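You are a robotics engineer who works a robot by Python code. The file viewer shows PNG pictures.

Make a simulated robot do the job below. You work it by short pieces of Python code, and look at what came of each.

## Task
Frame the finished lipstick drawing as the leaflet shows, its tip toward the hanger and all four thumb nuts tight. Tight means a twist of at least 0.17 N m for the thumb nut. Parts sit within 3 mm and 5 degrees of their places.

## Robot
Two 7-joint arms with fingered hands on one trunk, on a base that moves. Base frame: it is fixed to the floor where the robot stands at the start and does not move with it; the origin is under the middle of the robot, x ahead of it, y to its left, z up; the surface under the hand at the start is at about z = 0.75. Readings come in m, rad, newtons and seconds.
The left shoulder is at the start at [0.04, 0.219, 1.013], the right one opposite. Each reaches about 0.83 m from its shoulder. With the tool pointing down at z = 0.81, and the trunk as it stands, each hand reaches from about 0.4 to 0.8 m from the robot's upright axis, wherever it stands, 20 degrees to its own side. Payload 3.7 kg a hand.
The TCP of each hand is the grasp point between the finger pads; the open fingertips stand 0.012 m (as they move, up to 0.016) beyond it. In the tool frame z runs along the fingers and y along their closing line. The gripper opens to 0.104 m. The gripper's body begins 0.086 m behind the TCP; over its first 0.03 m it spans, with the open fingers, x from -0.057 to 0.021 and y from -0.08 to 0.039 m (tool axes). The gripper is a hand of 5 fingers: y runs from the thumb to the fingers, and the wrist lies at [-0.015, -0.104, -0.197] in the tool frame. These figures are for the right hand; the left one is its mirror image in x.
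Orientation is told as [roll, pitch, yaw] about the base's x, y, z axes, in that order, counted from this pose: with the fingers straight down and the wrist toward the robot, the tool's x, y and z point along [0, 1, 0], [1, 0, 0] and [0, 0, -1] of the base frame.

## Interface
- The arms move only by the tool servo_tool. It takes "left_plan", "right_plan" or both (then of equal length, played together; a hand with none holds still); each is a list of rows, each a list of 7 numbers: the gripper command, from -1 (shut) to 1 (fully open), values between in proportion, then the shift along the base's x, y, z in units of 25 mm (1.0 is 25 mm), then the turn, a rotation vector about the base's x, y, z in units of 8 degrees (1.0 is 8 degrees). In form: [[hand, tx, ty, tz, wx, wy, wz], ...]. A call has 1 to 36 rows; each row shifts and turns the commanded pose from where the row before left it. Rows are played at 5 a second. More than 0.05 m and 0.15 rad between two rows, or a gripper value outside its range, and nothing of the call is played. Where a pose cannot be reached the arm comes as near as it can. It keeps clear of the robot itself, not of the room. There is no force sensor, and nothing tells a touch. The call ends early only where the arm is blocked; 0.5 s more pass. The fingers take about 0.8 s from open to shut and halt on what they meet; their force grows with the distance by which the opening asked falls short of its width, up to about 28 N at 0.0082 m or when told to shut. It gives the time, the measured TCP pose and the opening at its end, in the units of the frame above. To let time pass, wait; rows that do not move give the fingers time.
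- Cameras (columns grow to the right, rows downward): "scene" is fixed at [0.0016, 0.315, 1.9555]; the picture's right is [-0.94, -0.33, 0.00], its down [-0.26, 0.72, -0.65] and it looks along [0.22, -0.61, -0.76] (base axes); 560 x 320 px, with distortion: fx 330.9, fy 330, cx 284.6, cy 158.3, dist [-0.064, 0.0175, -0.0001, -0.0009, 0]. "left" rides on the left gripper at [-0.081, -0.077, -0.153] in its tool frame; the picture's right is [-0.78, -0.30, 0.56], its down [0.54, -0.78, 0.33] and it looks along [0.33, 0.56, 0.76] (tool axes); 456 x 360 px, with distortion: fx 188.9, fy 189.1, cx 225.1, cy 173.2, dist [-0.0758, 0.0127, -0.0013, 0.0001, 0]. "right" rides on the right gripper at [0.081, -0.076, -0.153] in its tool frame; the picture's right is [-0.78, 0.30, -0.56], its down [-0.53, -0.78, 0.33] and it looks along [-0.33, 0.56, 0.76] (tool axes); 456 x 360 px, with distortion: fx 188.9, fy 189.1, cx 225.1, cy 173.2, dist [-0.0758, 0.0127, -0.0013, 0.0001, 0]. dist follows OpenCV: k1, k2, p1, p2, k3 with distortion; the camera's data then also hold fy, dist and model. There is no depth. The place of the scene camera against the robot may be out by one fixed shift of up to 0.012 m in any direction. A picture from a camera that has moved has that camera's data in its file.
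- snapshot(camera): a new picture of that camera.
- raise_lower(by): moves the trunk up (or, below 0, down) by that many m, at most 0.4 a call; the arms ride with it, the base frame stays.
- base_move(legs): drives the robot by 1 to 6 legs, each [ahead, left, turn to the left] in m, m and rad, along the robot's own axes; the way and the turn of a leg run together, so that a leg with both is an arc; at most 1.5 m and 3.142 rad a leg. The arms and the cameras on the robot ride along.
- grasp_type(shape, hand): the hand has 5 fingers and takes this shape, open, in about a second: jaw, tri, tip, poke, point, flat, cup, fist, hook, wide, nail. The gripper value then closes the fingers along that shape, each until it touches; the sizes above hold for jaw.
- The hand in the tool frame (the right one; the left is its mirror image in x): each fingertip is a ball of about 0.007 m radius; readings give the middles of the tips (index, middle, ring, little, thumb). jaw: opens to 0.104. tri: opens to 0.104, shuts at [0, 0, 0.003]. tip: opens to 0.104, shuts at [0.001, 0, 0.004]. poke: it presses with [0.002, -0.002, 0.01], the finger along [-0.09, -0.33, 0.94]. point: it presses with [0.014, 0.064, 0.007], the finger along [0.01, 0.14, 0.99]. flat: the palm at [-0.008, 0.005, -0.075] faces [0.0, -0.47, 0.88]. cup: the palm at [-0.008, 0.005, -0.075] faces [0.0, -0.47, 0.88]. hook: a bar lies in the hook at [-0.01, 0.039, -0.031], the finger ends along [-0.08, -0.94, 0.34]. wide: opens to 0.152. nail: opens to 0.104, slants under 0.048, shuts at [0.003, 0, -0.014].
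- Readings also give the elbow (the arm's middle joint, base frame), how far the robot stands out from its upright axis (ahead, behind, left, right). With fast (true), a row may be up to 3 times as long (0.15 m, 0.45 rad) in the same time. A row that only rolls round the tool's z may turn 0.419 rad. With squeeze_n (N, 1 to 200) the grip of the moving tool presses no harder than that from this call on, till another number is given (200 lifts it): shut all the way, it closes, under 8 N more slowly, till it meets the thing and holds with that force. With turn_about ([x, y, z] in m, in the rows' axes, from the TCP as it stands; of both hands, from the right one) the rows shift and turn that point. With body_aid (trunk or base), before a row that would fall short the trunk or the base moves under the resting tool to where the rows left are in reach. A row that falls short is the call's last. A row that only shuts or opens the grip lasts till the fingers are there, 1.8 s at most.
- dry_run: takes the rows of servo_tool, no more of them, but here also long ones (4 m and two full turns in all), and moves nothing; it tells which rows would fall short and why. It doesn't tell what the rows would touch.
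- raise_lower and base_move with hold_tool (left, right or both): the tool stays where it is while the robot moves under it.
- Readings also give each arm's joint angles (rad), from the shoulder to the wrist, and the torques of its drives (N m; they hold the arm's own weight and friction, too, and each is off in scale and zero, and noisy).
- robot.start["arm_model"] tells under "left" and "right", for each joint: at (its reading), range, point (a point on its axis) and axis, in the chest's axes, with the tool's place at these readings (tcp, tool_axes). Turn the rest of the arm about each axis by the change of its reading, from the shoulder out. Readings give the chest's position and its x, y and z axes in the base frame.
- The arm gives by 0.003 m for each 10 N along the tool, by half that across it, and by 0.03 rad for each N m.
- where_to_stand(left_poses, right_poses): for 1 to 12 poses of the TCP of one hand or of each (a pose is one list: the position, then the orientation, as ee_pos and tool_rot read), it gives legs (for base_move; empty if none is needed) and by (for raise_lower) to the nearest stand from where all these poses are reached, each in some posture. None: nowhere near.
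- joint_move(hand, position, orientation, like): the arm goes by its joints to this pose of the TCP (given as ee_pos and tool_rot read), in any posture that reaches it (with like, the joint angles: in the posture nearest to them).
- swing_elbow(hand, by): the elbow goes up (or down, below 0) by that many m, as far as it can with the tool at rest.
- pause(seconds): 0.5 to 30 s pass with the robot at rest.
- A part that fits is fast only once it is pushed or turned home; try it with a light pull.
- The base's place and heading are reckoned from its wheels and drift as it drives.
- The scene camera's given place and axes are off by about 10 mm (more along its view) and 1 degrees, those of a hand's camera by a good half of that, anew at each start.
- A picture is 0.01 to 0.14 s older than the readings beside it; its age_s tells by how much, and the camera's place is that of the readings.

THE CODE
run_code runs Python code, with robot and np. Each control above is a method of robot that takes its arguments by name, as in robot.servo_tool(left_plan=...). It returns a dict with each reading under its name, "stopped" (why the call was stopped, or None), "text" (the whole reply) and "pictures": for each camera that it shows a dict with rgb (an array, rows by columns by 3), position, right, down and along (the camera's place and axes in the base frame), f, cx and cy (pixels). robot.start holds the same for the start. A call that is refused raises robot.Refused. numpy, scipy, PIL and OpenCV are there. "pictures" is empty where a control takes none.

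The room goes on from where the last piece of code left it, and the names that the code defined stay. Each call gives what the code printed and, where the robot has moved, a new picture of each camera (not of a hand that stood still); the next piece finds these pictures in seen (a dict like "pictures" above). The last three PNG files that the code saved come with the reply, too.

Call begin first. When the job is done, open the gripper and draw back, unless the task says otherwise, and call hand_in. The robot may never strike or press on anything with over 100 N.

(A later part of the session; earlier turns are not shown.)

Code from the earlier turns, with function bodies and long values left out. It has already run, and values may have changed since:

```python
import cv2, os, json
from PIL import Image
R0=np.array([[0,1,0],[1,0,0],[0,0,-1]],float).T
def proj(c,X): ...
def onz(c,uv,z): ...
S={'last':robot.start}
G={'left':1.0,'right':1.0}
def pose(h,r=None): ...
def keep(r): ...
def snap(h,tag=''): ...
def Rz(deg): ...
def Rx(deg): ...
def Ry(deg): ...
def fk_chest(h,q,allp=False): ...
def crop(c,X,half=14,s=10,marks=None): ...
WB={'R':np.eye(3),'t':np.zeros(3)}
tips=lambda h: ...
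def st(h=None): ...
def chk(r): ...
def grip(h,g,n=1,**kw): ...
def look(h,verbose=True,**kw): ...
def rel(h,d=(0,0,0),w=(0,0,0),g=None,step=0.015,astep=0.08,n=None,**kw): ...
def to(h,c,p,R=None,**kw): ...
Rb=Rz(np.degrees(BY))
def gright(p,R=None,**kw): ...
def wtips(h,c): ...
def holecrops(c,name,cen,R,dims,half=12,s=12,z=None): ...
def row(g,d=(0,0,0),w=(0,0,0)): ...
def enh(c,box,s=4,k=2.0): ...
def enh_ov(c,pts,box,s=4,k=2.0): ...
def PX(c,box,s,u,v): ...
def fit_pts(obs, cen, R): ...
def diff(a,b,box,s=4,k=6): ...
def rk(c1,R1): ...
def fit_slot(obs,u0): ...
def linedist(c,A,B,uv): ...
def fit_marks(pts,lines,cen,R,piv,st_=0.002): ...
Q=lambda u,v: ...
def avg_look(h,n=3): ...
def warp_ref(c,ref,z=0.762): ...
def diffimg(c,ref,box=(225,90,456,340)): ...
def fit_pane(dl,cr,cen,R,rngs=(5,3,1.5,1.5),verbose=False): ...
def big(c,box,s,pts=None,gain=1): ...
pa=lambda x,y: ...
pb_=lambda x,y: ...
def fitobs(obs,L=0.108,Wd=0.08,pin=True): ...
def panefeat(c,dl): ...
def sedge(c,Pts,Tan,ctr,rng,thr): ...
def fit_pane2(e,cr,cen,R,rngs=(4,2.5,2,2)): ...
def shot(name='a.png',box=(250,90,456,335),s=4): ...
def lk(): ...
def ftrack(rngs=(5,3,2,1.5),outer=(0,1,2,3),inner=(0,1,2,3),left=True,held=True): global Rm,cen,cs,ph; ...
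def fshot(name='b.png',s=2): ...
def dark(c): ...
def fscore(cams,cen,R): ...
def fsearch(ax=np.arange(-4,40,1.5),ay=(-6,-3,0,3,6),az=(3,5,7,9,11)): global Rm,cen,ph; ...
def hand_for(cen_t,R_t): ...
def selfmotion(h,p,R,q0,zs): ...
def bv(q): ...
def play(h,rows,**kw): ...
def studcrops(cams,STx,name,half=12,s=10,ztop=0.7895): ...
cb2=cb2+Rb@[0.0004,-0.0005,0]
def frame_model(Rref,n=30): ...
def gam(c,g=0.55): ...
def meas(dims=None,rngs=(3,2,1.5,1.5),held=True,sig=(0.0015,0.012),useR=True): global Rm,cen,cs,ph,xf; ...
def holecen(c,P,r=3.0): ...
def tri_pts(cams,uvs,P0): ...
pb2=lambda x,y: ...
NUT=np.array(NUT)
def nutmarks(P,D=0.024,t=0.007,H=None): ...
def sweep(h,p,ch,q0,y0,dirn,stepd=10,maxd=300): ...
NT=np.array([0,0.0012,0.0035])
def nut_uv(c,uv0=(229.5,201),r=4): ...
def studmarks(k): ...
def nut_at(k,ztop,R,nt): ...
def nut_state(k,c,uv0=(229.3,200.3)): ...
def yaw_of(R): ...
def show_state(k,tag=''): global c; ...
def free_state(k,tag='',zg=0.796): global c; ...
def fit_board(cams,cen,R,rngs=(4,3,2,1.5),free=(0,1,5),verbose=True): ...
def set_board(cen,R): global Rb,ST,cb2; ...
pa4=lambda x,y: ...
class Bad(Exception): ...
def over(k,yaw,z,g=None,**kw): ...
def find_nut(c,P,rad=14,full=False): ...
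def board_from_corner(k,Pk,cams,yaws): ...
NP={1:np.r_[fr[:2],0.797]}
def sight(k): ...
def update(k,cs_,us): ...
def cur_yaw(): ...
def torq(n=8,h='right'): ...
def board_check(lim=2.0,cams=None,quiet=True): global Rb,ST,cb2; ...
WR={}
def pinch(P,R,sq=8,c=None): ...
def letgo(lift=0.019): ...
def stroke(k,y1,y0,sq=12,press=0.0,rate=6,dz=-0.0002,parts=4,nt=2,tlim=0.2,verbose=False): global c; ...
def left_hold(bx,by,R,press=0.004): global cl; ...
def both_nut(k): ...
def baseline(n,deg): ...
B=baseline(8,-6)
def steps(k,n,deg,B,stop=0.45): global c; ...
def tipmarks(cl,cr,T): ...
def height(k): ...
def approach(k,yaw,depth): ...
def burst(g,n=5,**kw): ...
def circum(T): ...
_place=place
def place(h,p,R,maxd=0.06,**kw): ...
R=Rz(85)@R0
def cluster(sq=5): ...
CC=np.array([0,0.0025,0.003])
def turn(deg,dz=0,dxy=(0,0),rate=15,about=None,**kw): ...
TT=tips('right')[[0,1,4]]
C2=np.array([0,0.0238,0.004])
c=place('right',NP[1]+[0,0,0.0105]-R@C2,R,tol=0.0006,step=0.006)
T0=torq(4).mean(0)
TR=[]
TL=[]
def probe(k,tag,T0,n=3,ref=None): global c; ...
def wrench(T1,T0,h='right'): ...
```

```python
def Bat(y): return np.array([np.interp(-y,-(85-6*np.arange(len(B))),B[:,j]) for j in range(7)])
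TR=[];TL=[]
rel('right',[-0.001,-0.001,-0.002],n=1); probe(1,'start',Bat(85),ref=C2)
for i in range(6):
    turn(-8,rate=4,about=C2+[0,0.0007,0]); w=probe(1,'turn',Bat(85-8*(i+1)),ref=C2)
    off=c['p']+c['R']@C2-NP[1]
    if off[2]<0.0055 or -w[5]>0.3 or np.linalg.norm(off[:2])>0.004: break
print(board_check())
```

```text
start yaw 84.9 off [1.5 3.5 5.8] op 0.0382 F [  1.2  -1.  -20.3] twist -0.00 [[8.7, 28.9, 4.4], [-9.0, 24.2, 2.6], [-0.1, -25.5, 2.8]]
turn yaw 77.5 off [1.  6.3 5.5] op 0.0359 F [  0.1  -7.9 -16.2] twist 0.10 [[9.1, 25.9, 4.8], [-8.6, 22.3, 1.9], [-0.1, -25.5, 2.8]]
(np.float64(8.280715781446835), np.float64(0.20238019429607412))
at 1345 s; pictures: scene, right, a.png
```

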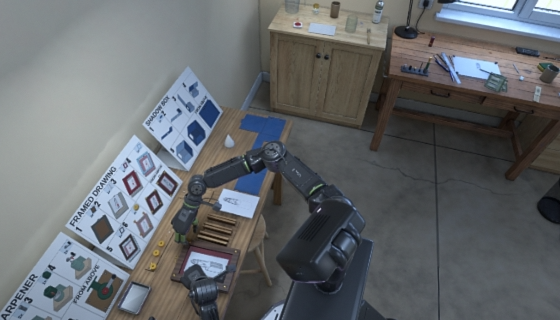

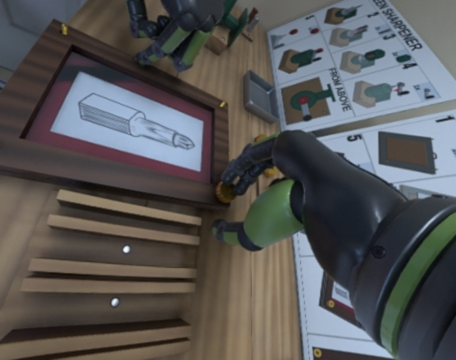

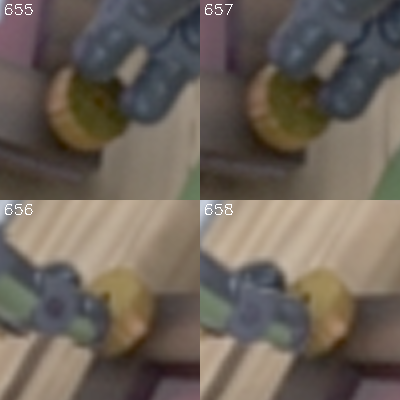

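```python
rel('right',[0,0,0.03],step=0.007)
R=Rz(60)@R0; gright(NP[1]+[0,0,0.025],R,quiet=True)
c=look('right',False); NP[1]=onz(c,find_nut(c,NP[1],16),0.794).ravel(); print(NP[1],board_check()); both_nut(1)
chk(robot.grasp_type(shape='poke',hand='right')); grip('right',G['right'],2); PK=tips('right')[0].copy(); print(PK)
WR['ref']=PK+[0,0,0.008]
def probe(k,tag,T0,n=2,ref=None):
    global c
    T=torq(n).mean(0); keep(robot.pause(seconds=0.5)); T=(T*n+np.array(S['last']['right_joint torques']))/(n+1); c=look('right',False); cl=look('left',False); w=wrench(T,T0); WR['T']=T
    WR['tip']=wtips('right',c)[0]-NP[k]
    print(tag,'yaw %.1f'%yaw_of(c['R']),'hand',np.round((c['p']+c['R']@ref-NP[k])*1000,1),'tip',np.round(WR['tip']*1000,1),'F',np.round(w[:3],1),'M',np.round(w[3:],2))
    TR.append(crop(gam(c,0.6),NP[k],25,4)); TL.append(crop(gam(cl,0.6),NP[k],20,5))
    Image.fromarray(np.vstack([np.hstack(TR[-9:]),np.hstack(TL[-9:])])).save('a.png'); return w
c=place('right',NP[1]+[0,0,0.0105]-R@PK,R,tol=0.0006,step=0.006); T0=torq(4).mean(0); TR=[];TL=[]
rel('right',[0,0,-0.010],step=0.002); w=probe(1,'press',T0,ref=PK)
dv=R[:,1]
for i in range(6):
    rel('right',-dv*0.003,n=2); w=probe(1,'drag',T0,ref=PK)
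    if np.linalg.norm(WR['tip'][:2])>0.007: break
print(dv,board_check())
```

```text
[ 0.4981 -0.0979  0.794 ] (np.float64(7.581994215385887), np.float64(-0.6987215660609483))
nut L+R [498.2 -98.  793.5] [-0.1  0.2 -0.5  0.1]
[ 0.001  -0.0006  0.0033]
placed err mm [ 0.3  0.5 -0. ] deg 0.36
press yaw 60.3 hand [1.3 0.4 7.3] tip [0.2 0.9 7.9] F [  1.3  -1.  -10. ] M [-0.01  0.01  0.02]
drag yaw 60.3 hand [-0.3 -1.4  7.9] tip [-0.   0.1  8.6] F [  1.1  -2.2 -10. ] M [-0.02 -0.    0.  ]
drag yaw 60.3 hand [-1.4 -3.5  7.7] tip [-1.  -0.2  7.2] F [-0.3 -3.6 -9.4] M [-0.02  0.   -0.  ]
drag yaw 60.1 hand [-1.7 -5.   6.6] tip [-2.1 -4.   7.5] F [-3.4 -4.7 -6.7] M [-0.03 -0.01 -0.03]
drag yaw 60.1 hand [-3.6 -7.5  7.6] tip [-3.8 -5.6  6.8] F [-1.6 -4.7 -7.7] M [ 0.   -0.    0.03]
drag yaw 60.2 hand [-3.9 -9.3  7.2] tip [-2.9 -5.8  6.9] F [-5.3 -8.  -6. ] M [-0.02 -0.    0.02]
drag yaw 60.2 hand [-11.2 -17.1   2. ] tip [-11.2 -15.2   3. ] F [ 0.5  1.1 -1.1] M [ 0.02 -0.    0.02]
[0.5   0.866 0.   ] (np.float64(7.355809315978862), np.float64(-0.22618489940702524))
at 1378 s; pictures: scene, right, a.png
```

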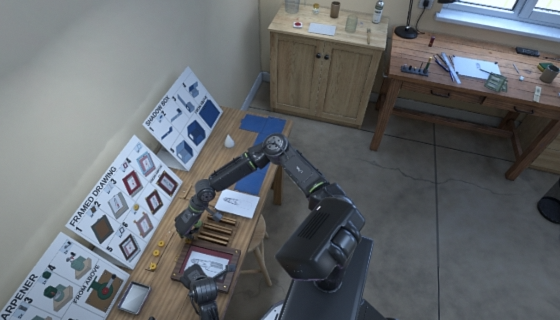

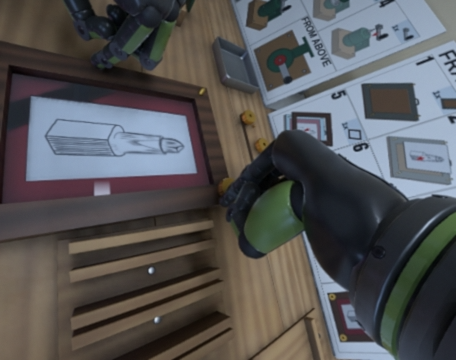

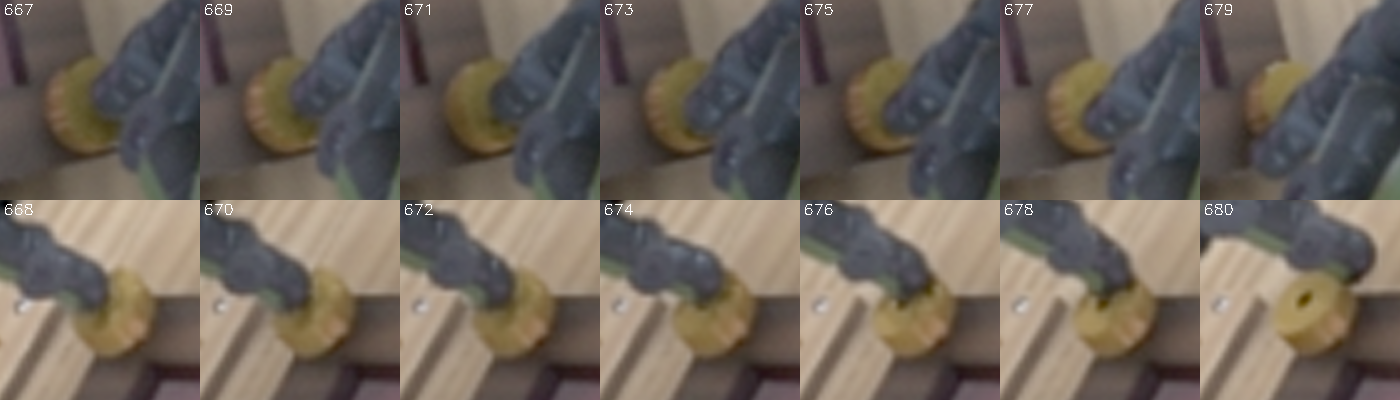

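```python
rel('right',[0,0,0.03],step=0.007); chk(robot.grasp_type(shape='tri',hand='right')); grip('right',-0.3,2); WR['ref']=NT
R=Rz(85)@R0; gright(NP[1]+[0,0,0.02],R,quiet=True)
def refind(k):
    c=look('right',False); NP[k]=onz(c,find_nut(c,NP[k],16),NP[k][2]).ravel(); return c
def quick(k,y1,seq,sq,depth=0.0036,dz=0.0,rate=6,base=None):
    base=base or Bat
    turn(y1-cur_yaw(),rate=10); refind(k); approach(k,y1,depth); z0=pose('right')[0][2]; tiles=[]; y=y1; tw=[]
    def rep(r,tag):
        w=wrench(np.array(r['right_joint torques']),base(y)); tw.append(-w[5])
        print('  ',tag,'dz %.1f'%((r['right_ee_pos'][2]-z0)*1000),'op',r['right_opening'],'F',np.round(w[:3],1),'twist %.2f'%-w[5],np.round(tips('right')[[0,1,4]]*1000).astype(int).tolist(),'t',r['time_s'])
        if 'right' in r['pictures']: tiles.append(big(gam(r['pictures']['right'],0.6),(205,175,255,225),4,None,1.3))
        return r['right_opening']>0.0115
    ok=rep(grip('right',-1,1,squeeze_n=min(sq,7)),'shut')
    for d in seq:
        if not ok: break
        y+=d; ok=rep(turn(d,rate=rate,dz=dz/len(seq),squeeze_n=sq),'yaw %d'%y)
    r=grip('right',-0.3,1); rep(r,'open'); rel('right',[0,0,0.019],step=0.007)
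    if tiles: Image.fromarray(np.hstack(tiles[-9:])).save('a.png')
    print('   board',np.round(board_check(),1)); return tw
tw=quick(1,85,[-16,-16,-16],14)
```

```text
approach err [-0.6  0.3  0.1]
   shut dz 10.7 op 0.0013 F [ -3.5  -3.9 -11.8] twist -0.04 [[9, 4, 6], [-9, 8, 5], [0, -13, 3]] t 1390.0
   open dz 0.9 op 0.0359 F [-0.1 -0.4  0.1] twist 0.03 [[10, 25, 4], [-8, 25, 4], [1, -26, 4]] t 1391.4
   board [7.4 0. ]
at 1393 s; pictures: scene, right
```

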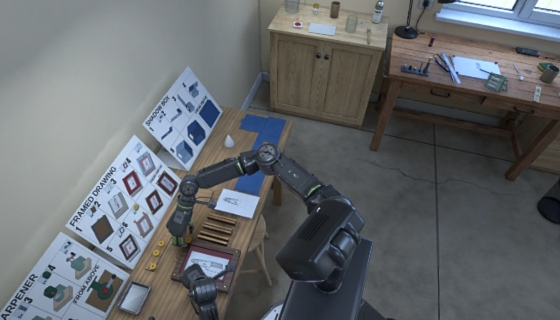

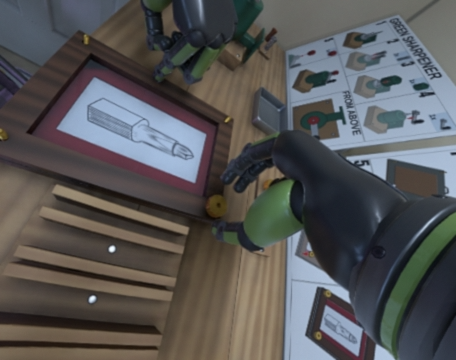

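```python
def knurl(k,cl=None,show=True,name='b.png'):
    cl=cl or avg_look('left',5); u=holecen(cl,NP[k],4); P=onz(cl,u,NP[k][2]).ravel()
    d=cl['position']-P; a0=np.degrees(np.arctan2(d[1],d[0])); an=np.arange(-75,75.1,0.5)+round(a0)
    zs=np.linspace(0.0015,0.0075,13)
    pts=np.stack([P[0]+0.0113*np.cos(np.radians(an))[None]+0*zs[:,None],P[1]+0.0113*np.sin(np.radians(an))[None]+0*zs[:,None],P[2]-zs[:,None]+0*an[None]],-1)
    uv=proj(cl,pts.reshape(-1,3)).reshape(len(zs),len(an),2).astype(np.float32); im=cv2.remap(cl['fl'].astype(np.float32),uv[...,0],uv[...,1],cv2.INTER_CUBIC)
    pr=im[...,:2].mean((0,2)); from scipy.ndimage import gaussian_filter1d as gf
    hp=(pr-gf(pr,16))/gf(pr,16); return an,hp,im,cl
an,hp,im,cl=knurl(1)
w=np.hanning(len(an)); Ns=np.arange(12,50); A=[abs((hp*w*np.exp(1j*np.radians(an)*n)).sum())/w.sum() for n in Ns]; print([(int(n),round(float(a),3)) for n,a in zip(Ns,A)][::2], Ns[np.argmax(A)])
Image.fromarray(np.vstack([cv2.resize(np.clip(im*1.4,0,255).astype(np.uint8),(1200,160),interpolation=cv2.INTER_CUBIC),np.pad(crop(cl,NP[1],15,20),((0,0),(0,600),(0,0)))])).save('b.png')
```

```text
[(12, 0.02), (14, 0.019), (16, 0.013), (18, 0.005), (20, 0.002), (22, 0.004), (24, 0.004), (26, 0.003), (28, 0.002), (30, 0.001), (32, 0.001), (34, 0.0), (36, 0.0), (38, 0.0), (40, 0.0), (42, 0.0), (44, 0.0), (46, 0.0), (48, 0.0)] 13
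at 1398 s; pictures: b.png
```

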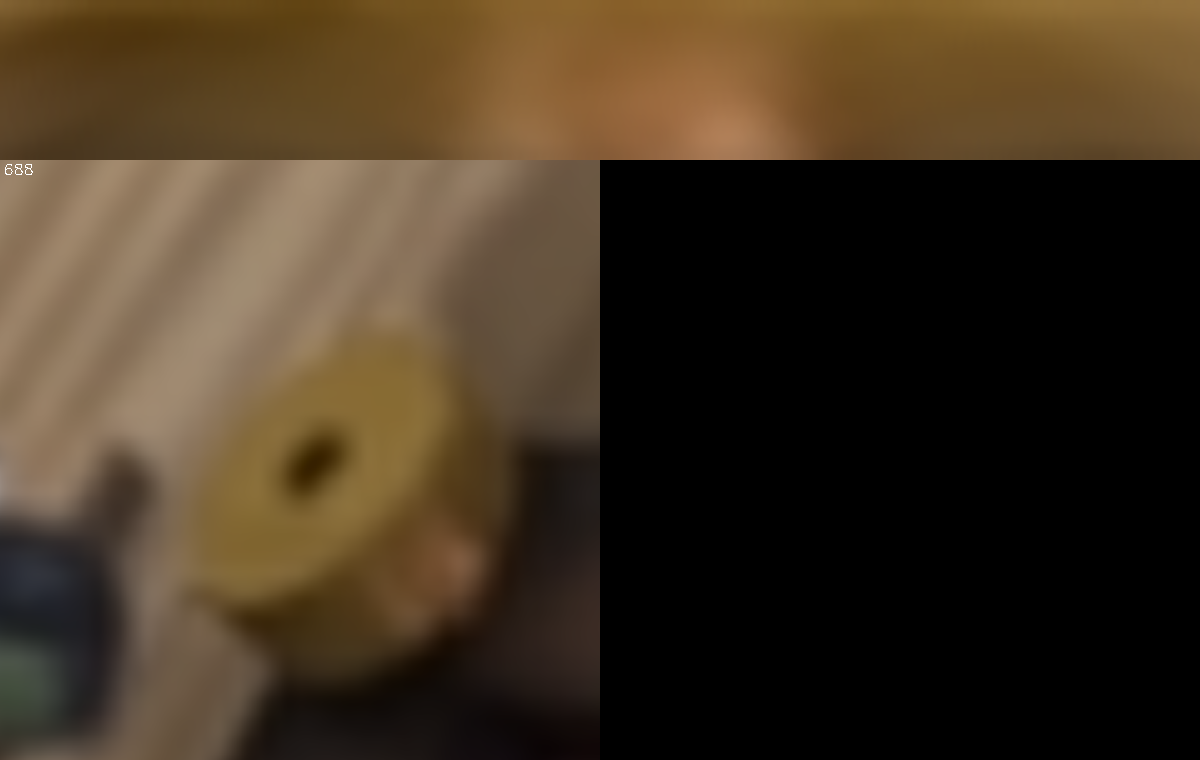

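```python
def mkbase(k,y1,n,deg,nt=3):
    R=Rz(y1+6)@R0; d=(y1+6-cur_yaw()+180)%360-180; turn(d,rate=12); turn(-6,rate=6); Bs=[torq(nt).mean(0)]
    for i in range(n): turn(deg,rate=6); Bs.append(torq(nt).mean(0))
    turn(-deg*n,rate=12); Bs=np.array(Bs); ys=y1+deg*np.arange(n+1)
    return lambda y: np.array([np.interp(-y,-ys,Bs[:,j]) for j in range(7)])
def quick(k,y1,seq,sq,depth=0.003,dz=0.0,rate=6,base=None,pre=(-0.56,-0.64),g=-1):
    d=(y1-cur_yaw()+180)%360-180
    if abs(d)>1: turn(d,rate=12)
    refind(k); grip('right',-0.42,1,squeeze_n=5); approach(k,y1,depth); z0=pose('right')[0][2]; tiles=[]; y=y1; tw=[]
    def rep(r,tag):
        w=wrench(np.array(r['right_joint torques']),base(y)); tw.append(-w[5]); dz_=(r['right_ee_pos'][2]-z0)*1000
        print('  ',tag,'dz %.1f'%dz_,'op',r['right_opening'],'F',np.round(w[:3],1),'twist %.2f'%-w[5],np.round(tips('right')[[0,1,4]]*1000).astype(int).tolist(),'t',r['time_s'])
        tiles.append(big(gam(snap('right'),0.6),(205,175,255,225),4,None,1.3))
        return r['right_opening']>0.0115 and dz_<3.5
    ok=True
    for gp in pre:
        if ok: ok=rep(grip('right',gp,1),'g %.2f'%gp)
    G['right']=g
    for d in seq:
        if not ok: break
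        y+=d; ok=rep(turn(d,rate=rate,dz=dz/len(seq),squeeze_n=sq),'yaw %d'%y)
    r=grip('right',-0.3,1); rep(r,'open'); rel('right',[0,0,0.019],step=0.007)
    if tiles: Image.fromarray(np.hstack(tiles[-9:])).save('a.png')
    print('   board',np.round(board_check(),1)); return tw
B2=mkbase(1,-5,4,-16)
tw=quick(1,-5,[-16,-16,-16,-16],14,base=B2)
```

```text
approach err [-0.5 -0.2  0.2]
   g -0.56 dz -1.2 op 0.0232 F [ 0.1 -0.   0.3] twist 0.05 [[8, 18, 4], [-10, 19, 4], [0, -19, 3]] t 1435.6
   g -0.64 dz 1.6 op 0.021 F [ 0.5 -0.6 -3.8] twist -0.06 [[9, 16, 3], [-10, 16, 3], [0, -15, 2]] t 1436.9
   yaw -21 dz 8.4 op 0.0092 F [  1.    6.3 -12.6] twist -0.01 [[9, 9, 4], [-10, 5, 0], [3, 4, -3]] t 1438.4
   open dz 0.7 op 0.0363 F [-0.4  0.2  0.6] twist 0.00 [[8, 26, 4], [-9, 25, 5], [1, -26, 4]] t 1439.9
   board [ 7.4 -0. ]
at 1442 s; pictures: scene, right, a.png
```

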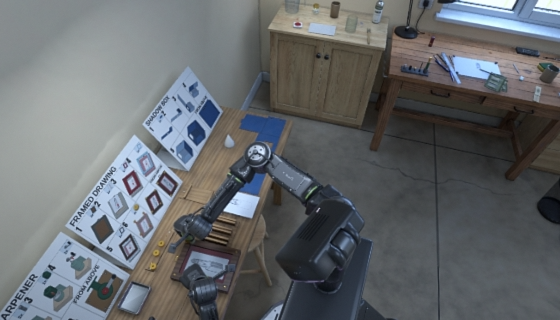

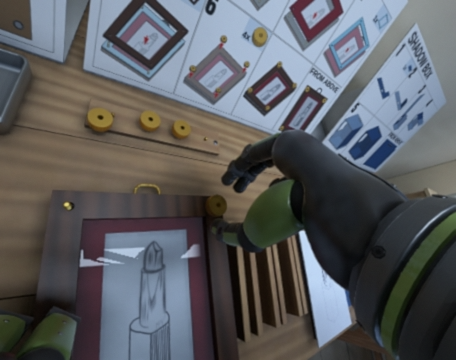

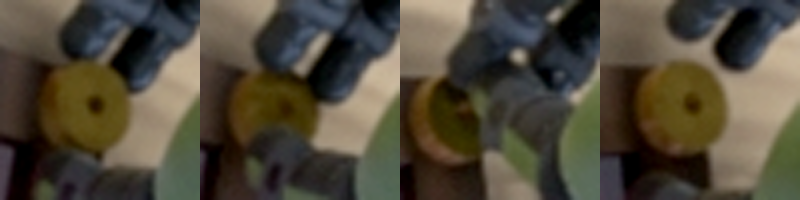

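```python
R=Rz(60)@R0; turn(60-cur_yaw(),rate=12); refind(1); print(NP[1]); both_nut(1)
chk(robot.grasp_type(shape='poke',hand='right')); PK=np.array([0.001,-0.0006,0.0033]); WR['ref']=PK+[0,0,0.008]
def arcpt(k,a,r): return NP[k]+r*np.array([np.cos(np.radians(a)),np.sin(np.radians(a)),0])
def crank_rep(k,tag,T0):
    global c
    r=S['last']; w=wrench(np.array(r['right_joint torques']),T0); c=look('right',False); tip=wtips('right',c)[0]-NP[k]
    tw=-(tip[0]*w[1]-tip[1]*w[0]); a=np.degrees(np.arctan2(tip[1],tip[0]))
    print(tag,'tip r %.1f a %.0f z %.1f'%(np.hypot(*tip[:2])*1000,a,tip[2]*1000),'F',np.round(w[:3],1),'twist %.3f'%tw,'Mz %.2f'%-w[5],'t',r['time_s'])
    TR.append(crop(gam(c,0.6),NP[k],25,4)); Image.fromarray(np.hstack(TR[-9:])).save('a.png'); return tip,w,tw
a=10; rr=0.0075
c=place('right',arcpt(1,a,rr)+[0,0,0.0105]-R@PK,R,tol=0.0006,step=0.006); T0=torq(4).mean(0); TR=[]
rel('right',[0,0,-0.011],step=0.003); crank_rep(1,'press',T0)
for i in range(8):
    d=arcpt(1,a-30,rr)-arcpt(1,a,rr); a-=30; rel('right',WB['R'].T@d,n=1); tip,w,tw=crank_rep(1,'a %d'%a,T0)
    if np.hypot(*tip[:2])>0.0105 or tip[2]<0.005: break
rel('right',[0,0,0.03],step=0.007); print(board_check())
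```

```text
[ 0.4975 -0.0983  0.794 ]
nut L+R [497.7 -98.3 793.4] [-0.2  0.2 -0.6  0. ]
placed err mm [-0.5 -0.2  0.5] deg 0.09
press tip r 8.1 a 29 z 5.9 F [ -1.   -1.2 -10.8] twist 0.004 Mz 0.02 t 1463.5
a -20 tip r 9.7 a 15 z 5.8 F [-1.9 -4.8 -8.3] twist 0.040 Mz -0.05 t 1464.9
a -50 tip r 8.0 a 24 z 5.3 F [-2.8 -6.1 -7.4] twist 0.035 Mz -0.05 t 1466.6
a -80 tip r 7.1 a 17 z 6.4 F [-4.6 -8.  -8.8] twist 0.045 Mz -0.04 t 1468.1
a -110 tip r 4.5 a -109 z 4.9 F [-2.1 -1.6 -8.4] twist 0.007 Mz -0.03 t 1469.8
(np.float64(7.381036291409852), np.float64(0.00859183333448943))
at 1473 s; pictures: scene, right, a.png
```

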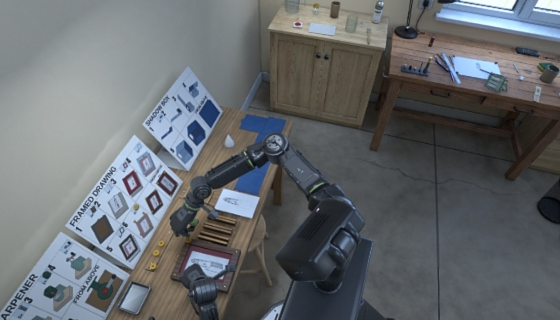

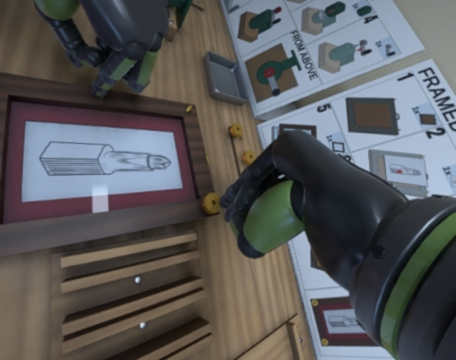

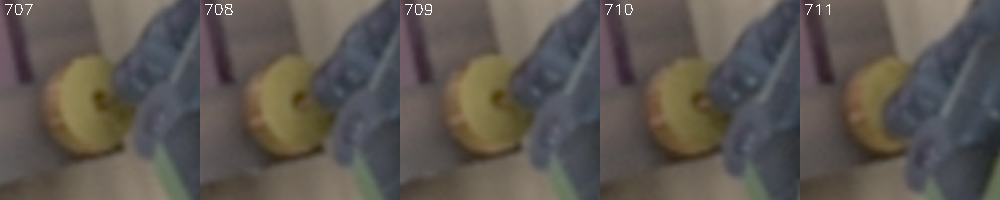

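```python
print('left tip in board',np.round(Rb.T@(wtips('left',look('left',False))[0]-cb2)*1000,1))
T0=torq(3,'left').mean(0); rel('left',[0,0,-0.005],n=2); T1=torq(3,'left').mean(0); WR['ref']=PK; print('left extra',np.round(wrench(T1,T0,'left')[:3],1)); WR['ref']=PK+[0,0,0.008]
def crank_pose(tdeg,tilt=15):
    return Rz(tdeg+180)@Ry(tilt)@R0
tdeg=137; Rc_=crank_pose(tdeg); print('finger dir',np.round(Rc_@[-0.09,-0.33,0.94],2))
gright(NP[1]+[0,0,0.04]-Rc_@PK,Rc_,astep=0.15); c=avg_look('right',2)
Image.fromarray(big(c,(150,130,300,280),6,nutmarks(NP[1],0.0226,0.009),1.1)).save('a.png'); st()
```

```text
left tip in board [-13.   71.7  22.3]
left extra [-0.8  0.9 -6.5]
finger dir [-0.47  0.32 -0.82]
right at [ 0.4995 -0.1028  0.8352] err mm [ 1.7  1.3 -1.8] deg [-0.27  0.12 -0.33] open 0.0001 q [1.751, 0.34, -2.068, 1.445, 1.415, -1.274, 1.904]
left [0.3755, 0.0214, 0.7894] [ -0.5  -1.2 -30.4] open 0.0002 elbow [0.1432, 0.3033, 0.8502] q [0.454, 0.272, -0.77, 2.035, 0.311, -1.508, 0.41]
right [0.4995, -0.1028, 0.8352] [ -0.3  14.9 -43.8] open 0.0001 elbow [0.2948, -0.2985, 1.1643] q [1.751, 0.34, -2.068, 1.445, 1.415, -1.274, 1.904]
out [0.606, 0.371, 0.361, 0.385] base [-0.0521, 0.0152, -0.01] chest [-0.0476, 0.0144, 1.1183] t 1486.3
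at 1487 s; pictures: scene, right, a.png
```

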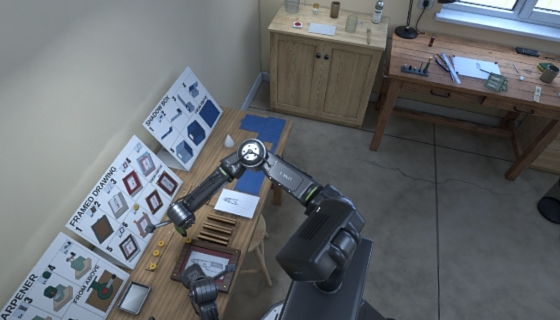

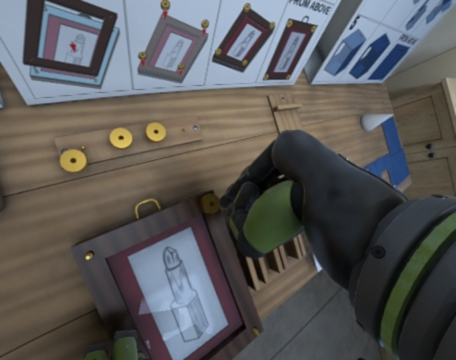

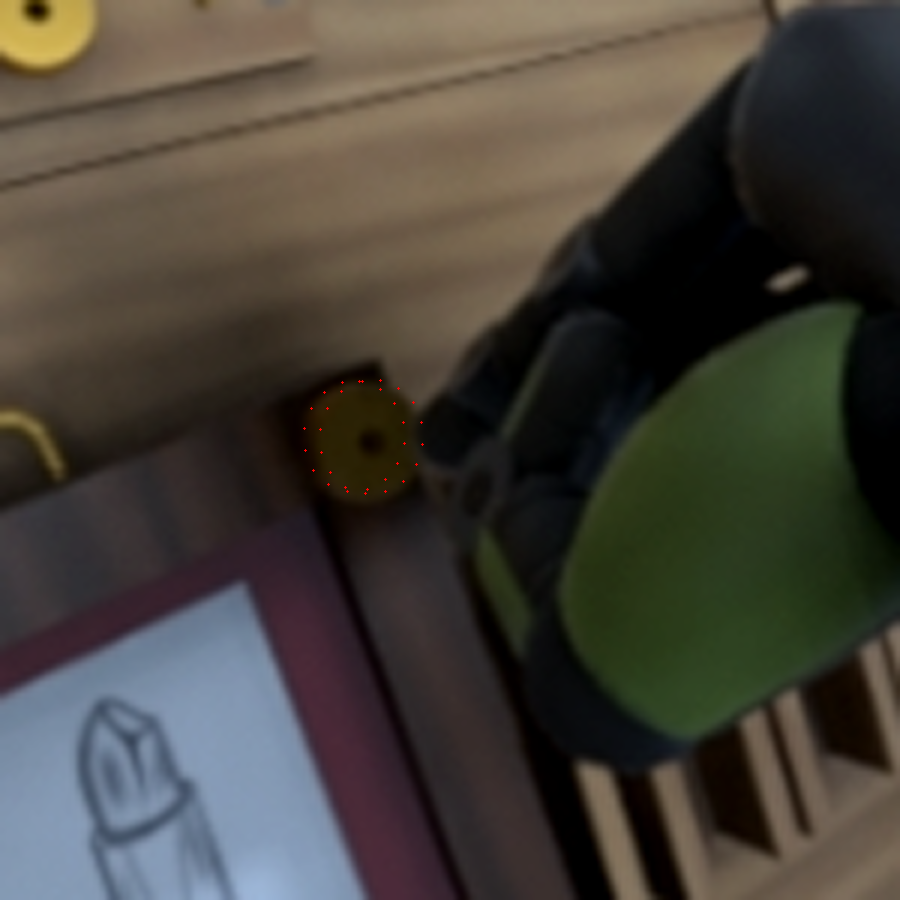

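```python
def push_nut(k,tdeg,Fs,rr=0.008,lead=25,beta=32,tilt=15,stop=0.3):
    global c,TR
    Rc_=crank_pose(tdeg,tilt); refind(k); a=tdeg+90+lead; TR=[]
    c=place('right',arcpt(k,a,rr)+[0,0,0.0105]-Rc_@PK,Rc_,tol=0.0006,step=0.008); T0=torq(4).mean(0)
    rel('right',[0,0,-0.007],step=0.0035); tip,w,tw=crank_rep(k,'touch',T0); best=0
    for F in Fs:
        aa=np.arctan2(tip[1],tip[0]); t=np.array([np.sin(aa),-np.cos(aa),0]); t0=np.array([np.cos(np.radians(tdeg)),np.sin(np.radians(tdeg)),0]); t=(t+t0)/np.linalg.norm(t+t0)
        Ft=F*(np.sin(np.radians(beta))*t+[0,0,-np.cos(np.radians(beta))]); d=(Ft-w[:3])/np.array([1500,1500,1600.]); d*=min(1,0.009/np.linalg.norm(d))
        rel('right',WB['R'].T@d,n=2); tip,w,tw=crank_rep(k,'F %d'%F,T0); best=max(best,tw)
        da=(np.degrees(np.arctan2(tip[1],tip[0]))-(tdeg+90)+180)%360-180
        if np.hypot(*tip[:2])>0.0115 or tip[2]<0.003 or tw>stop or da<-45: break
    e=(c['p']-[0,0,0]); F=w[:3]; rel('right',WB['R'].T@(-F/1550*0.8),n=2); rel('right',[0,0,0.03],step=0.008); print('board',np.round(board_check(),2),np.round(cb2,4)); return best
push_nut(1,137,[14,20,26,32,38,38])
```

```text
placed err mm [0.6 0.2 0.5] deg 0.33
touch tip r 6.6 a -98 z 7.8 F [-2.1  2.5 -7. ] twist 0.016 Mz -0.02 t 1501.4
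F 14 tip r 7.4 a -111 z 8.4 F [ -3.3   4.  -12.7] twist 0.033 Mz 0.03 t 1503.2
F 20 tip r 9.2 a -122 z 7.8 F [ -4.2   5.3 -15.8] twist 0.058 Mz -0.00 t 1505.0
F 26 tip r 9.3 a -140 z 6.9 F [ -7.9   7.7 -19.1] twist 0.102 Mz 0.03 t 1506.5
F 32 tip r 18.7 a -170 z -5.1 F [  6.5   5.9 -10.8] twist 0.088 Mz -0.11 t 1508.2
board [ 7.34 -0.04] [ 0.3923 -0.0458  0.7643]
at 1512 s; pictures: scene, right, a.png
```

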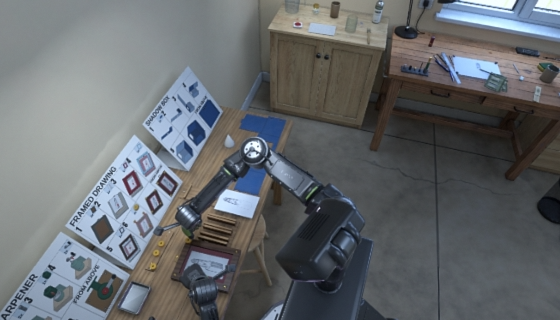

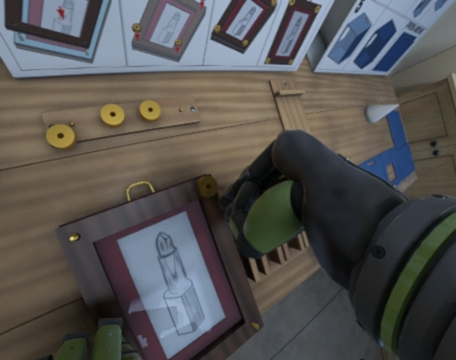

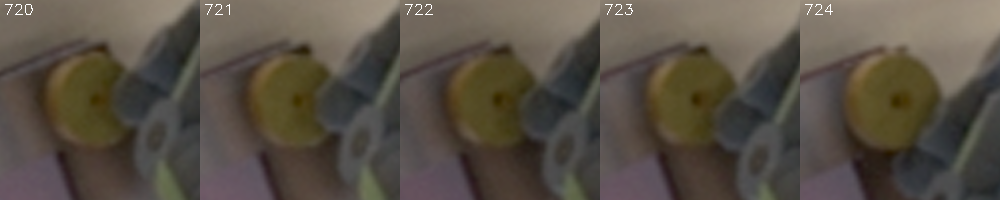

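```python
chk(robot.grasp_type(shape='tri',hand='right')); grip('right',-0.3,1); WR['ref']=NT
R=Rz(85)@R0; gright(NP[1]+[0,0,0.02],R,quiet=True,astep=0.15); refind(1)
tl=[];tr=[]; cl=look('left',False); cr=look('right',False)
for i in range(6):
    keep(robot.pause(seconds=0.5))
    a=dict(cl); a['rgb']=robot.snapshot(camera='left')['pictures']['left']['rgb']; a.pop('fl',None); tl.append(crop(gam(a,0.7),NP[1]-[0,0,0.004],12,13))
    a=dict(cr); a['rgb']=robot.snapshot(camera='right')['pictures']['right']['rgb']; a.pop('fl',None); tr.append(crop(gam(a,0.6),NP[1]-[0,0,0.004],13,12))
Image.fromarray(np.vstack([np.hstack(tl),np.hstack(tr)])).save('a.png')
```

```text
at 1532 s; pictures: scene, right, a.png
```

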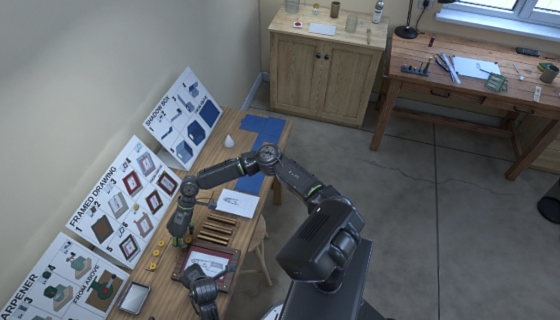

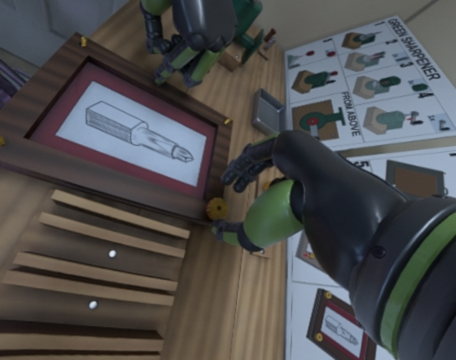

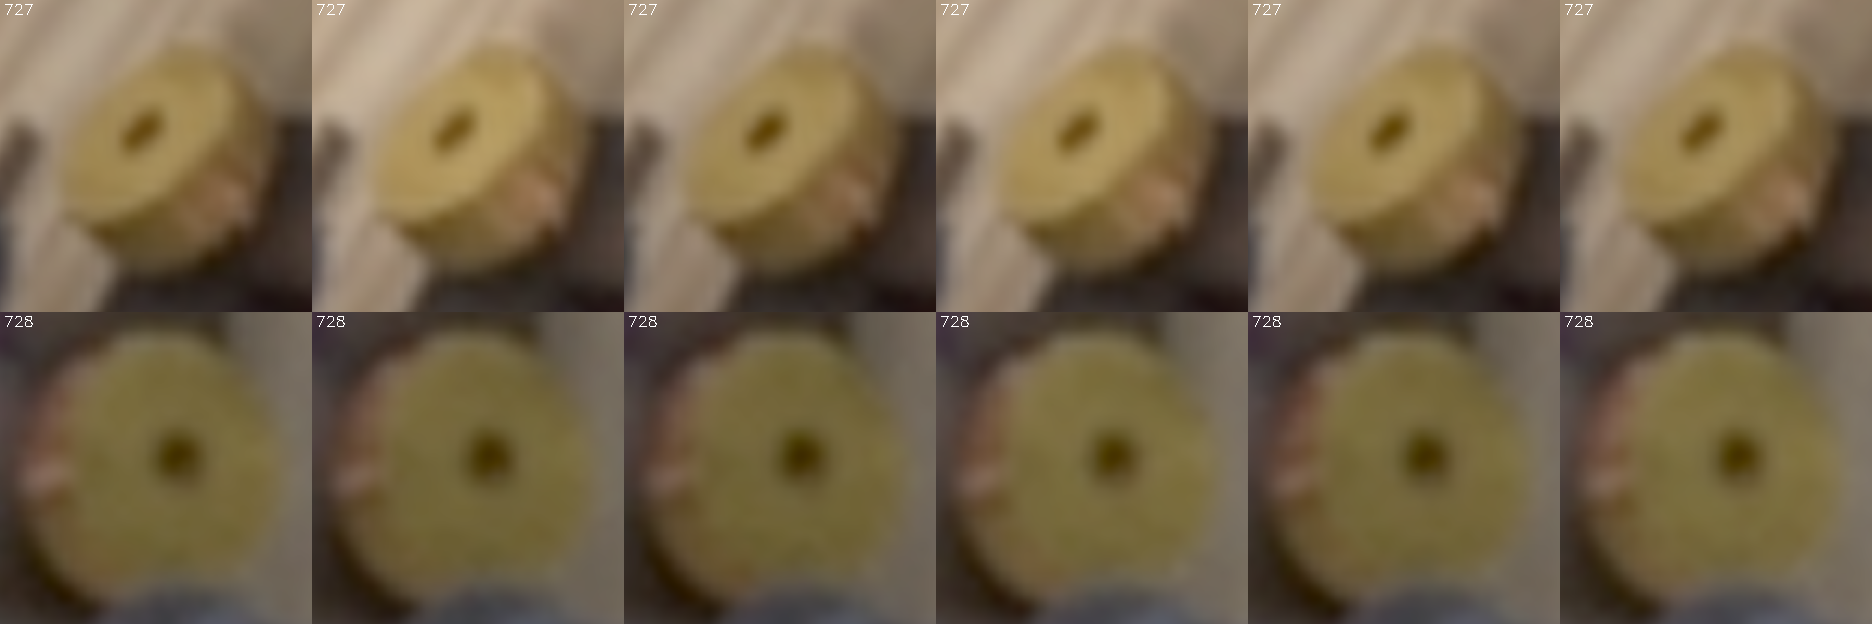

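```python
def approachR(k,R,ref,depth,rad=8):
    P=NP[k]; dp=np.array([0,0,depth]); c=look('right',False); tgt=P-dp-R@ref
    if np.linalg.norm(tgt-c['p'])>0.07: raise Bad('far')
    to('right',c,np.r_[tgt[:2],tgt[2]+0.02],R,astep=0.12); c=look('right',False); to('right',c,tgt+[0,0,0.0005],R,step=0.007)
    for i in range(4):
        c=look('right',False)
        try: Q=onz(c,find_nut(c,P,rad),P[2]).ravel()
        except Bad: Q=P
        tgt=0.5*(Q+P)-dp-R@ref; e=tgt-c['p']
        if np.linalg.norm(e)<0.0007 or i==3: break
        to('right',c,c['p']+0.75*e,R)
    return c,e
def trial(k,yaw,tx,ty,depth,sqs=(4,8,12),seq=(-12,-12,-12),ref=None,gopen=-0.42,g=-1,opmin=0.0115,press=0,rate=6,name='a.png',stop=0.32):
    ref=NT if ref is None else ref; WR['ref']=ref
    Rt=lambda y: Rz(y)@R0@Rx(tx)@Ry(ty)
    grip('right',gopen,1,squeeze_n=sqs[0]); gright(NP[k]+[0,0,0.018]-Rt(yaw)@ref,Rt(yaw),quiet=True,astep=0.15); refind(k)
    Bs=[]; y=yaw; turn(5,rate=5,about=ref); turn(-5,rate=5,about=ref); Bs.append(torq(2).mean(0))
    for d in seq: turn(d,rate=rate,about=ref); Bs.append((np.array(S['last']['right_joint torques'])+torq(1)[0])/2)
    if len(seq): turn(-sum(seq),rate=12,about=ref)
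    c,e=approachR(k,Rt(yaw),ref,depth); z0=c['p'][2]; out=[]; tiles=[]; tws=[]
    def rep(tag,i):
        r=S['last']; w=wrench(np.array(r['right_joint torques']),Bs[i]); c=look('right',False); dz=(c['p'][2]-z0)*1000; tws.append(-w[5])
        out.append('%s[dz %.1f op %.0f Fz %.0f tw %.2f]'%(tag,dz,r['right_opening']*1000,w[2],-w[5])); tiles.append(crop(gam(c,0.6),NP[k],25,4)); WR['tips']=np.round(tips('right')[[0,1,4]]*1000).astype(int).tolist()
        return r['right_opening']>opmin and dz<3.5 and -w[5]<stop
    ok=True
    for s_ in sqs:
        if ok: grip('right',g,1,squeeze_n=s_); ok=rep('%dN'%s_,0)
    if ok and press: rel('right',[0,0,-press],n=1)
    for i,d in enumerate(seq):
        if ok: turn(d,rate=rate,about=ref); ok=rep('%+d'%sum(seq[:i+1]),i+1)
    grip('right',gopen+0.1,1); rel('right',[0,0,0.02],step=0.008)
    print('yaw',yaw,'tilt',tx,ty,'depth',depth*1000,' '.join(out),WR['tips'],'board %.1f'%board_check()[0])
    if name: Image.fromarray(np.hstack(tiles[-9:])).save(name)
    return tws
print((R0@Rx(5))@np.array([0,-0.016,0]))
NP[1][2]=0.7938
t=trial(1,40,-5,0,0.0040,name='a.png')
t=trial(1,40,-5,0,0.0052,name='b.png')
```

```text
[-0.0159  0.      0.0014]
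yaw 40 tilt -5 0 depth 4.0 4N[dz 1.3 op 1 Fz -9 tw -0.05] [[11, 14, 6], [-9, 7, 4], [0, -14, 4]] board 7.5
yaw 40 tilt -5 0 depth 5.2 4N[dz -1.5 op 6 Fz -10 tw -0.13] [[8, 12, 5], [-9, 9, 5], [-1, -14, 3]] board 7.9
at 1591 s; pictures: scene, right, a.png, b.png
```

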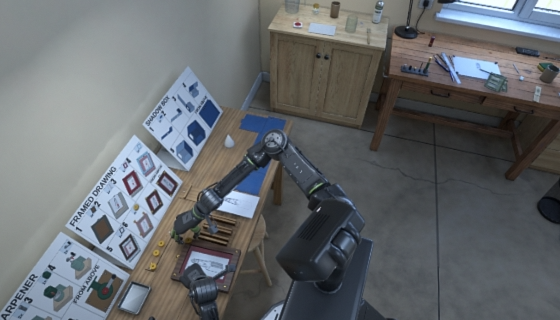

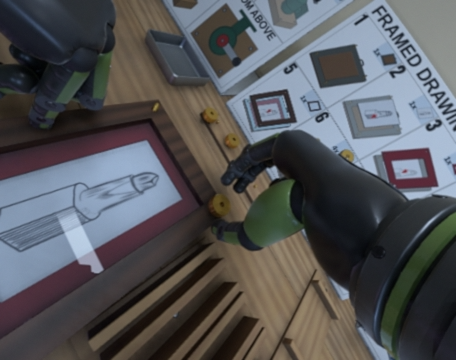

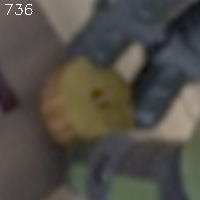

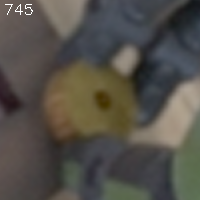

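```python
import inspect
r=robot.pause(seconds=0.5)
print(r['text'])
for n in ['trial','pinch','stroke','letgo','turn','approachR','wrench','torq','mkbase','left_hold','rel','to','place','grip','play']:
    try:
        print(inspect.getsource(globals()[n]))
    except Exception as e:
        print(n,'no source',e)
```

```text
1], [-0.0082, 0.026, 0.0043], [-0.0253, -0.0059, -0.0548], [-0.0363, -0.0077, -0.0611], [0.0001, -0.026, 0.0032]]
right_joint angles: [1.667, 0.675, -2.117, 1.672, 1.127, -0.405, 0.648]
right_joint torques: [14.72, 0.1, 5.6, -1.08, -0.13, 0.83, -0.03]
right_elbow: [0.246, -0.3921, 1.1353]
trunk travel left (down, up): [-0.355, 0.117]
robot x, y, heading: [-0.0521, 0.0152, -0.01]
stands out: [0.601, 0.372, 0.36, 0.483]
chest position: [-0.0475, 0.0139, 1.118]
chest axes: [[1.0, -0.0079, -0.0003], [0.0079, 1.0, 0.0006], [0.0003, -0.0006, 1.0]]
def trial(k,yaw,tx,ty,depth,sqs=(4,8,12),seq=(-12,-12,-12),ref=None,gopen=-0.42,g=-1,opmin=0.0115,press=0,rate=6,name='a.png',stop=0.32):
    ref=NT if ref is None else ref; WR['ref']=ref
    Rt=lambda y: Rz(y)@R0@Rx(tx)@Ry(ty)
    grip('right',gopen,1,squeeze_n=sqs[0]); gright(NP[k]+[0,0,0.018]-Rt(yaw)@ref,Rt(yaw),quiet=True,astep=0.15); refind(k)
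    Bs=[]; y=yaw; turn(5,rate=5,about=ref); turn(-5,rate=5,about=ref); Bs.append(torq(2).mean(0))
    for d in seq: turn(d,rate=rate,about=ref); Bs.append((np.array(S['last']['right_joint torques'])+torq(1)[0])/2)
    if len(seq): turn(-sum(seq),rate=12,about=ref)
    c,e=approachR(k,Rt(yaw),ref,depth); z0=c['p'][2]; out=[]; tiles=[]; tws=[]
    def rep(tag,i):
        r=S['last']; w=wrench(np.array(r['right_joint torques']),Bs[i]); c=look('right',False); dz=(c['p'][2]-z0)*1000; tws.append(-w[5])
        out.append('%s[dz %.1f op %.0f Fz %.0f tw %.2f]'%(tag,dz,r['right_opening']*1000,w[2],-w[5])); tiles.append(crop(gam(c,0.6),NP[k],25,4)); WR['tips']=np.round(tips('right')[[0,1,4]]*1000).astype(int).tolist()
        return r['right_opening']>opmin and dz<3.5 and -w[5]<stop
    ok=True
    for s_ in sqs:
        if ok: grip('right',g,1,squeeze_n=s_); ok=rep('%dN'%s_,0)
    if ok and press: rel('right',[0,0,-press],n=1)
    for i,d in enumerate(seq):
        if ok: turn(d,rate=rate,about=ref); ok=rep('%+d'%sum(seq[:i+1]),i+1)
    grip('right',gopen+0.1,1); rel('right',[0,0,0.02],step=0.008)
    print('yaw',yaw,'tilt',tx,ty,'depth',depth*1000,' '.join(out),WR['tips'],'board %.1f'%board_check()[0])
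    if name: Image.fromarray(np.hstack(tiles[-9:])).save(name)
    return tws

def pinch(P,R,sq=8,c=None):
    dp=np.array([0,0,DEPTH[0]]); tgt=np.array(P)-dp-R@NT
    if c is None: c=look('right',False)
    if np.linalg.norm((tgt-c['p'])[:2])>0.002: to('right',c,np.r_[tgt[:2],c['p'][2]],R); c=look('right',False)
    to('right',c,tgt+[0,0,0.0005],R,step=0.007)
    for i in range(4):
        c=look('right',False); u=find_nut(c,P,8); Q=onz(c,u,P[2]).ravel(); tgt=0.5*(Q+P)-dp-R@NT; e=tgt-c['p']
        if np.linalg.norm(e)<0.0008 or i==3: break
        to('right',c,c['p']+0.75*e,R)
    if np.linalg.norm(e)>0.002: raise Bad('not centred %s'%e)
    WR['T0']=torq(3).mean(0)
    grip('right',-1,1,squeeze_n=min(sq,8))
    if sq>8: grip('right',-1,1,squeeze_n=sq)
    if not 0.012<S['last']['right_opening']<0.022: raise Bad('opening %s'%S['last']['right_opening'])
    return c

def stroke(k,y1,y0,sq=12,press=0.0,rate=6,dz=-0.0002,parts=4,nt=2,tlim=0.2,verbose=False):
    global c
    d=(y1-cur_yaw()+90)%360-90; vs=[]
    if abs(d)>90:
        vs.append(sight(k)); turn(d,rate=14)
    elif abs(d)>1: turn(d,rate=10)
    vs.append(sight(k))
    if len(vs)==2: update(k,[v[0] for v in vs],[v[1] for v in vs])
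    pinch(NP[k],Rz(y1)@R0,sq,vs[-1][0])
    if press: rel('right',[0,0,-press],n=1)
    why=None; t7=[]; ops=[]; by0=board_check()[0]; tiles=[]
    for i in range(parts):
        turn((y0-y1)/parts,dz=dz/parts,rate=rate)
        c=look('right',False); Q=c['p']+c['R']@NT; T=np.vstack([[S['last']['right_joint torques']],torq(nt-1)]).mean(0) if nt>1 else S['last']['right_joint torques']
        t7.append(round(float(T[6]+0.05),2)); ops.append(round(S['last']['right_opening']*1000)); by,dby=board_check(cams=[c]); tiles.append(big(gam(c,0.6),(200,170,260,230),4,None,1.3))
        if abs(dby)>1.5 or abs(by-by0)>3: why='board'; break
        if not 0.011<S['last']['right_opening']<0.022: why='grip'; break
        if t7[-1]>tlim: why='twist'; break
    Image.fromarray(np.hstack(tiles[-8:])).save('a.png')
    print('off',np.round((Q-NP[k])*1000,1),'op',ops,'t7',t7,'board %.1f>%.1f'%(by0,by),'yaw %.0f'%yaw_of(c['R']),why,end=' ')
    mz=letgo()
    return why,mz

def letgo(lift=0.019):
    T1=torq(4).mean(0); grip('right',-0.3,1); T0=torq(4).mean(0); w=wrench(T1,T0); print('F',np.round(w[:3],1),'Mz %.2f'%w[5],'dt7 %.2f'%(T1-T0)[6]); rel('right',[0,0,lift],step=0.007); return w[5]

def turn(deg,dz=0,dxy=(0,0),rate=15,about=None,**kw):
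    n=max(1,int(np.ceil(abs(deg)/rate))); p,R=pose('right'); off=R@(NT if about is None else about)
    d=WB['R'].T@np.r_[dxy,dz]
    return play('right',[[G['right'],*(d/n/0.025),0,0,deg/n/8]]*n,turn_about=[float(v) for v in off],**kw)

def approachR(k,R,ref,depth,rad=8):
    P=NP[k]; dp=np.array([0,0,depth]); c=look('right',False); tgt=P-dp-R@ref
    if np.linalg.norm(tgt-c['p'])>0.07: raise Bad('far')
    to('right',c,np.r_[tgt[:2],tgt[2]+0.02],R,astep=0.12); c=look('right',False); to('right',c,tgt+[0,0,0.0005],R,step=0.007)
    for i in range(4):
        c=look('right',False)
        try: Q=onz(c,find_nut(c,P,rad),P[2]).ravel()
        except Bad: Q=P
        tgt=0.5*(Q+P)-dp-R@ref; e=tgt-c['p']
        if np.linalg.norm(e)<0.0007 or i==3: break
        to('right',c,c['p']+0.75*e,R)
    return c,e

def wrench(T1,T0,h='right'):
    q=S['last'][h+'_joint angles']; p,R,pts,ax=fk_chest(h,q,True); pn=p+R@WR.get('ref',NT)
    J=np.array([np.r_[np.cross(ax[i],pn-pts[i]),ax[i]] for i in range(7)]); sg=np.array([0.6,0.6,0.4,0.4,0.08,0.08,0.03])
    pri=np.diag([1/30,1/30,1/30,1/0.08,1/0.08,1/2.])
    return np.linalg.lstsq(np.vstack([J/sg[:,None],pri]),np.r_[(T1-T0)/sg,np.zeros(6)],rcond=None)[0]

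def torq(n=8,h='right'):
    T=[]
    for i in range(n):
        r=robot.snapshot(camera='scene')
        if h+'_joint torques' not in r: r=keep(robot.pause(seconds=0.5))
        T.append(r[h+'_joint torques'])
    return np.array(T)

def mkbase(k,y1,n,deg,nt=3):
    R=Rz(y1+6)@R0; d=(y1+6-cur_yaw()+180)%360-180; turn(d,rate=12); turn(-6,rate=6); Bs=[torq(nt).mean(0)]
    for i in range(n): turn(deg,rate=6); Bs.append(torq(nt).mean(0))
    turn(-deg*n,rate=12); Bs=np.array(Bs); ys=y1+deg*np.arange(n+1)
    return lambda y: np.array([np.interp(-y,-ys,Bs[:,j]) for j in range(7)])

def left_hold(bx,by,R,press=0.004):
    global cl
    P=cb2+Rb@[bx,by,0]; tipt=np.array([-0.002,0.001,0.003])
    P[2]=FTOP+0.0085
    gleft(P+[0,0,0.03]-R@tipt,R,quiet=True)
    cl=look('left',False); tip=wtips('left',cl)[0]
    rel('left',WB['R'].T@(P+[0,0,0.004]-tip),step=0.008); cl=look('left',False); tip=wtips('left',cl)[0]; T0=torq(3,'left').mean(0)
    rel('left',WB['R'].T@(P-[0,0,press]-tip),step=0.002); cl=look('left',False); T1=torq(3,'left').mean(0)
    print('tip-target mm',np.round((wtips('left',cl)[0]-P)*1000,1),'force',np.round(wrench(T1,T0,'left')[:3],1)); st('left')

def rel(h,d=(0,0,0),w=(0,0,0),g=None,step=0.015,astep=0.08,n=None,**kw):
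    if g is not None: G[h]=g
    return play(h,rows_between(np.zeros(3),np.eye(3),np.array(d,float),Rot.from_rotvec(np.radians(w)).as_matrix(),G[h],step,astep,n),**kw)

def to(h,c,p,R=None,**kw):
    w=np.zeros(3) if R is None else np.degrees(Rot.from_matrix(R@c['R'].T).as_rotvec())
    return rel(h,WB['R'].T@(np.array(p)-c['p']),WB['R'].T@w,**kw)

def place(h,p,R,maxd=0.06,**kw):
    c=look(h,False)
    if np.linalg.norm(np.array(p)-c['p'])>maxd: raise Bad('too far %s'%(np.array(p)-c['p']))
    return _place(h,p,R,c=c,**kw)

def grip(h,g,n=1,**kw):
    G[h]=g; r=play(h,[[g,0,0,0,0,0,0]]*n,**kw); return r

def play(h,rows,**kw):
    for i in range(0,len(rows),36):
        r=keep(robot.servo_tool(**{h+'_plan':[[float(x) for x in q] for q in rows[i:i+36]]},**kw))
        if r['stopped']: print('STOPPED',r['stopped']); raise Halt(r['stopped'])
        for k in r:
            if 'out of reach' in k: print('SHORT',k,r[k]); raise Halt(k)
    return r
at 1595 s; pictures: scene
```

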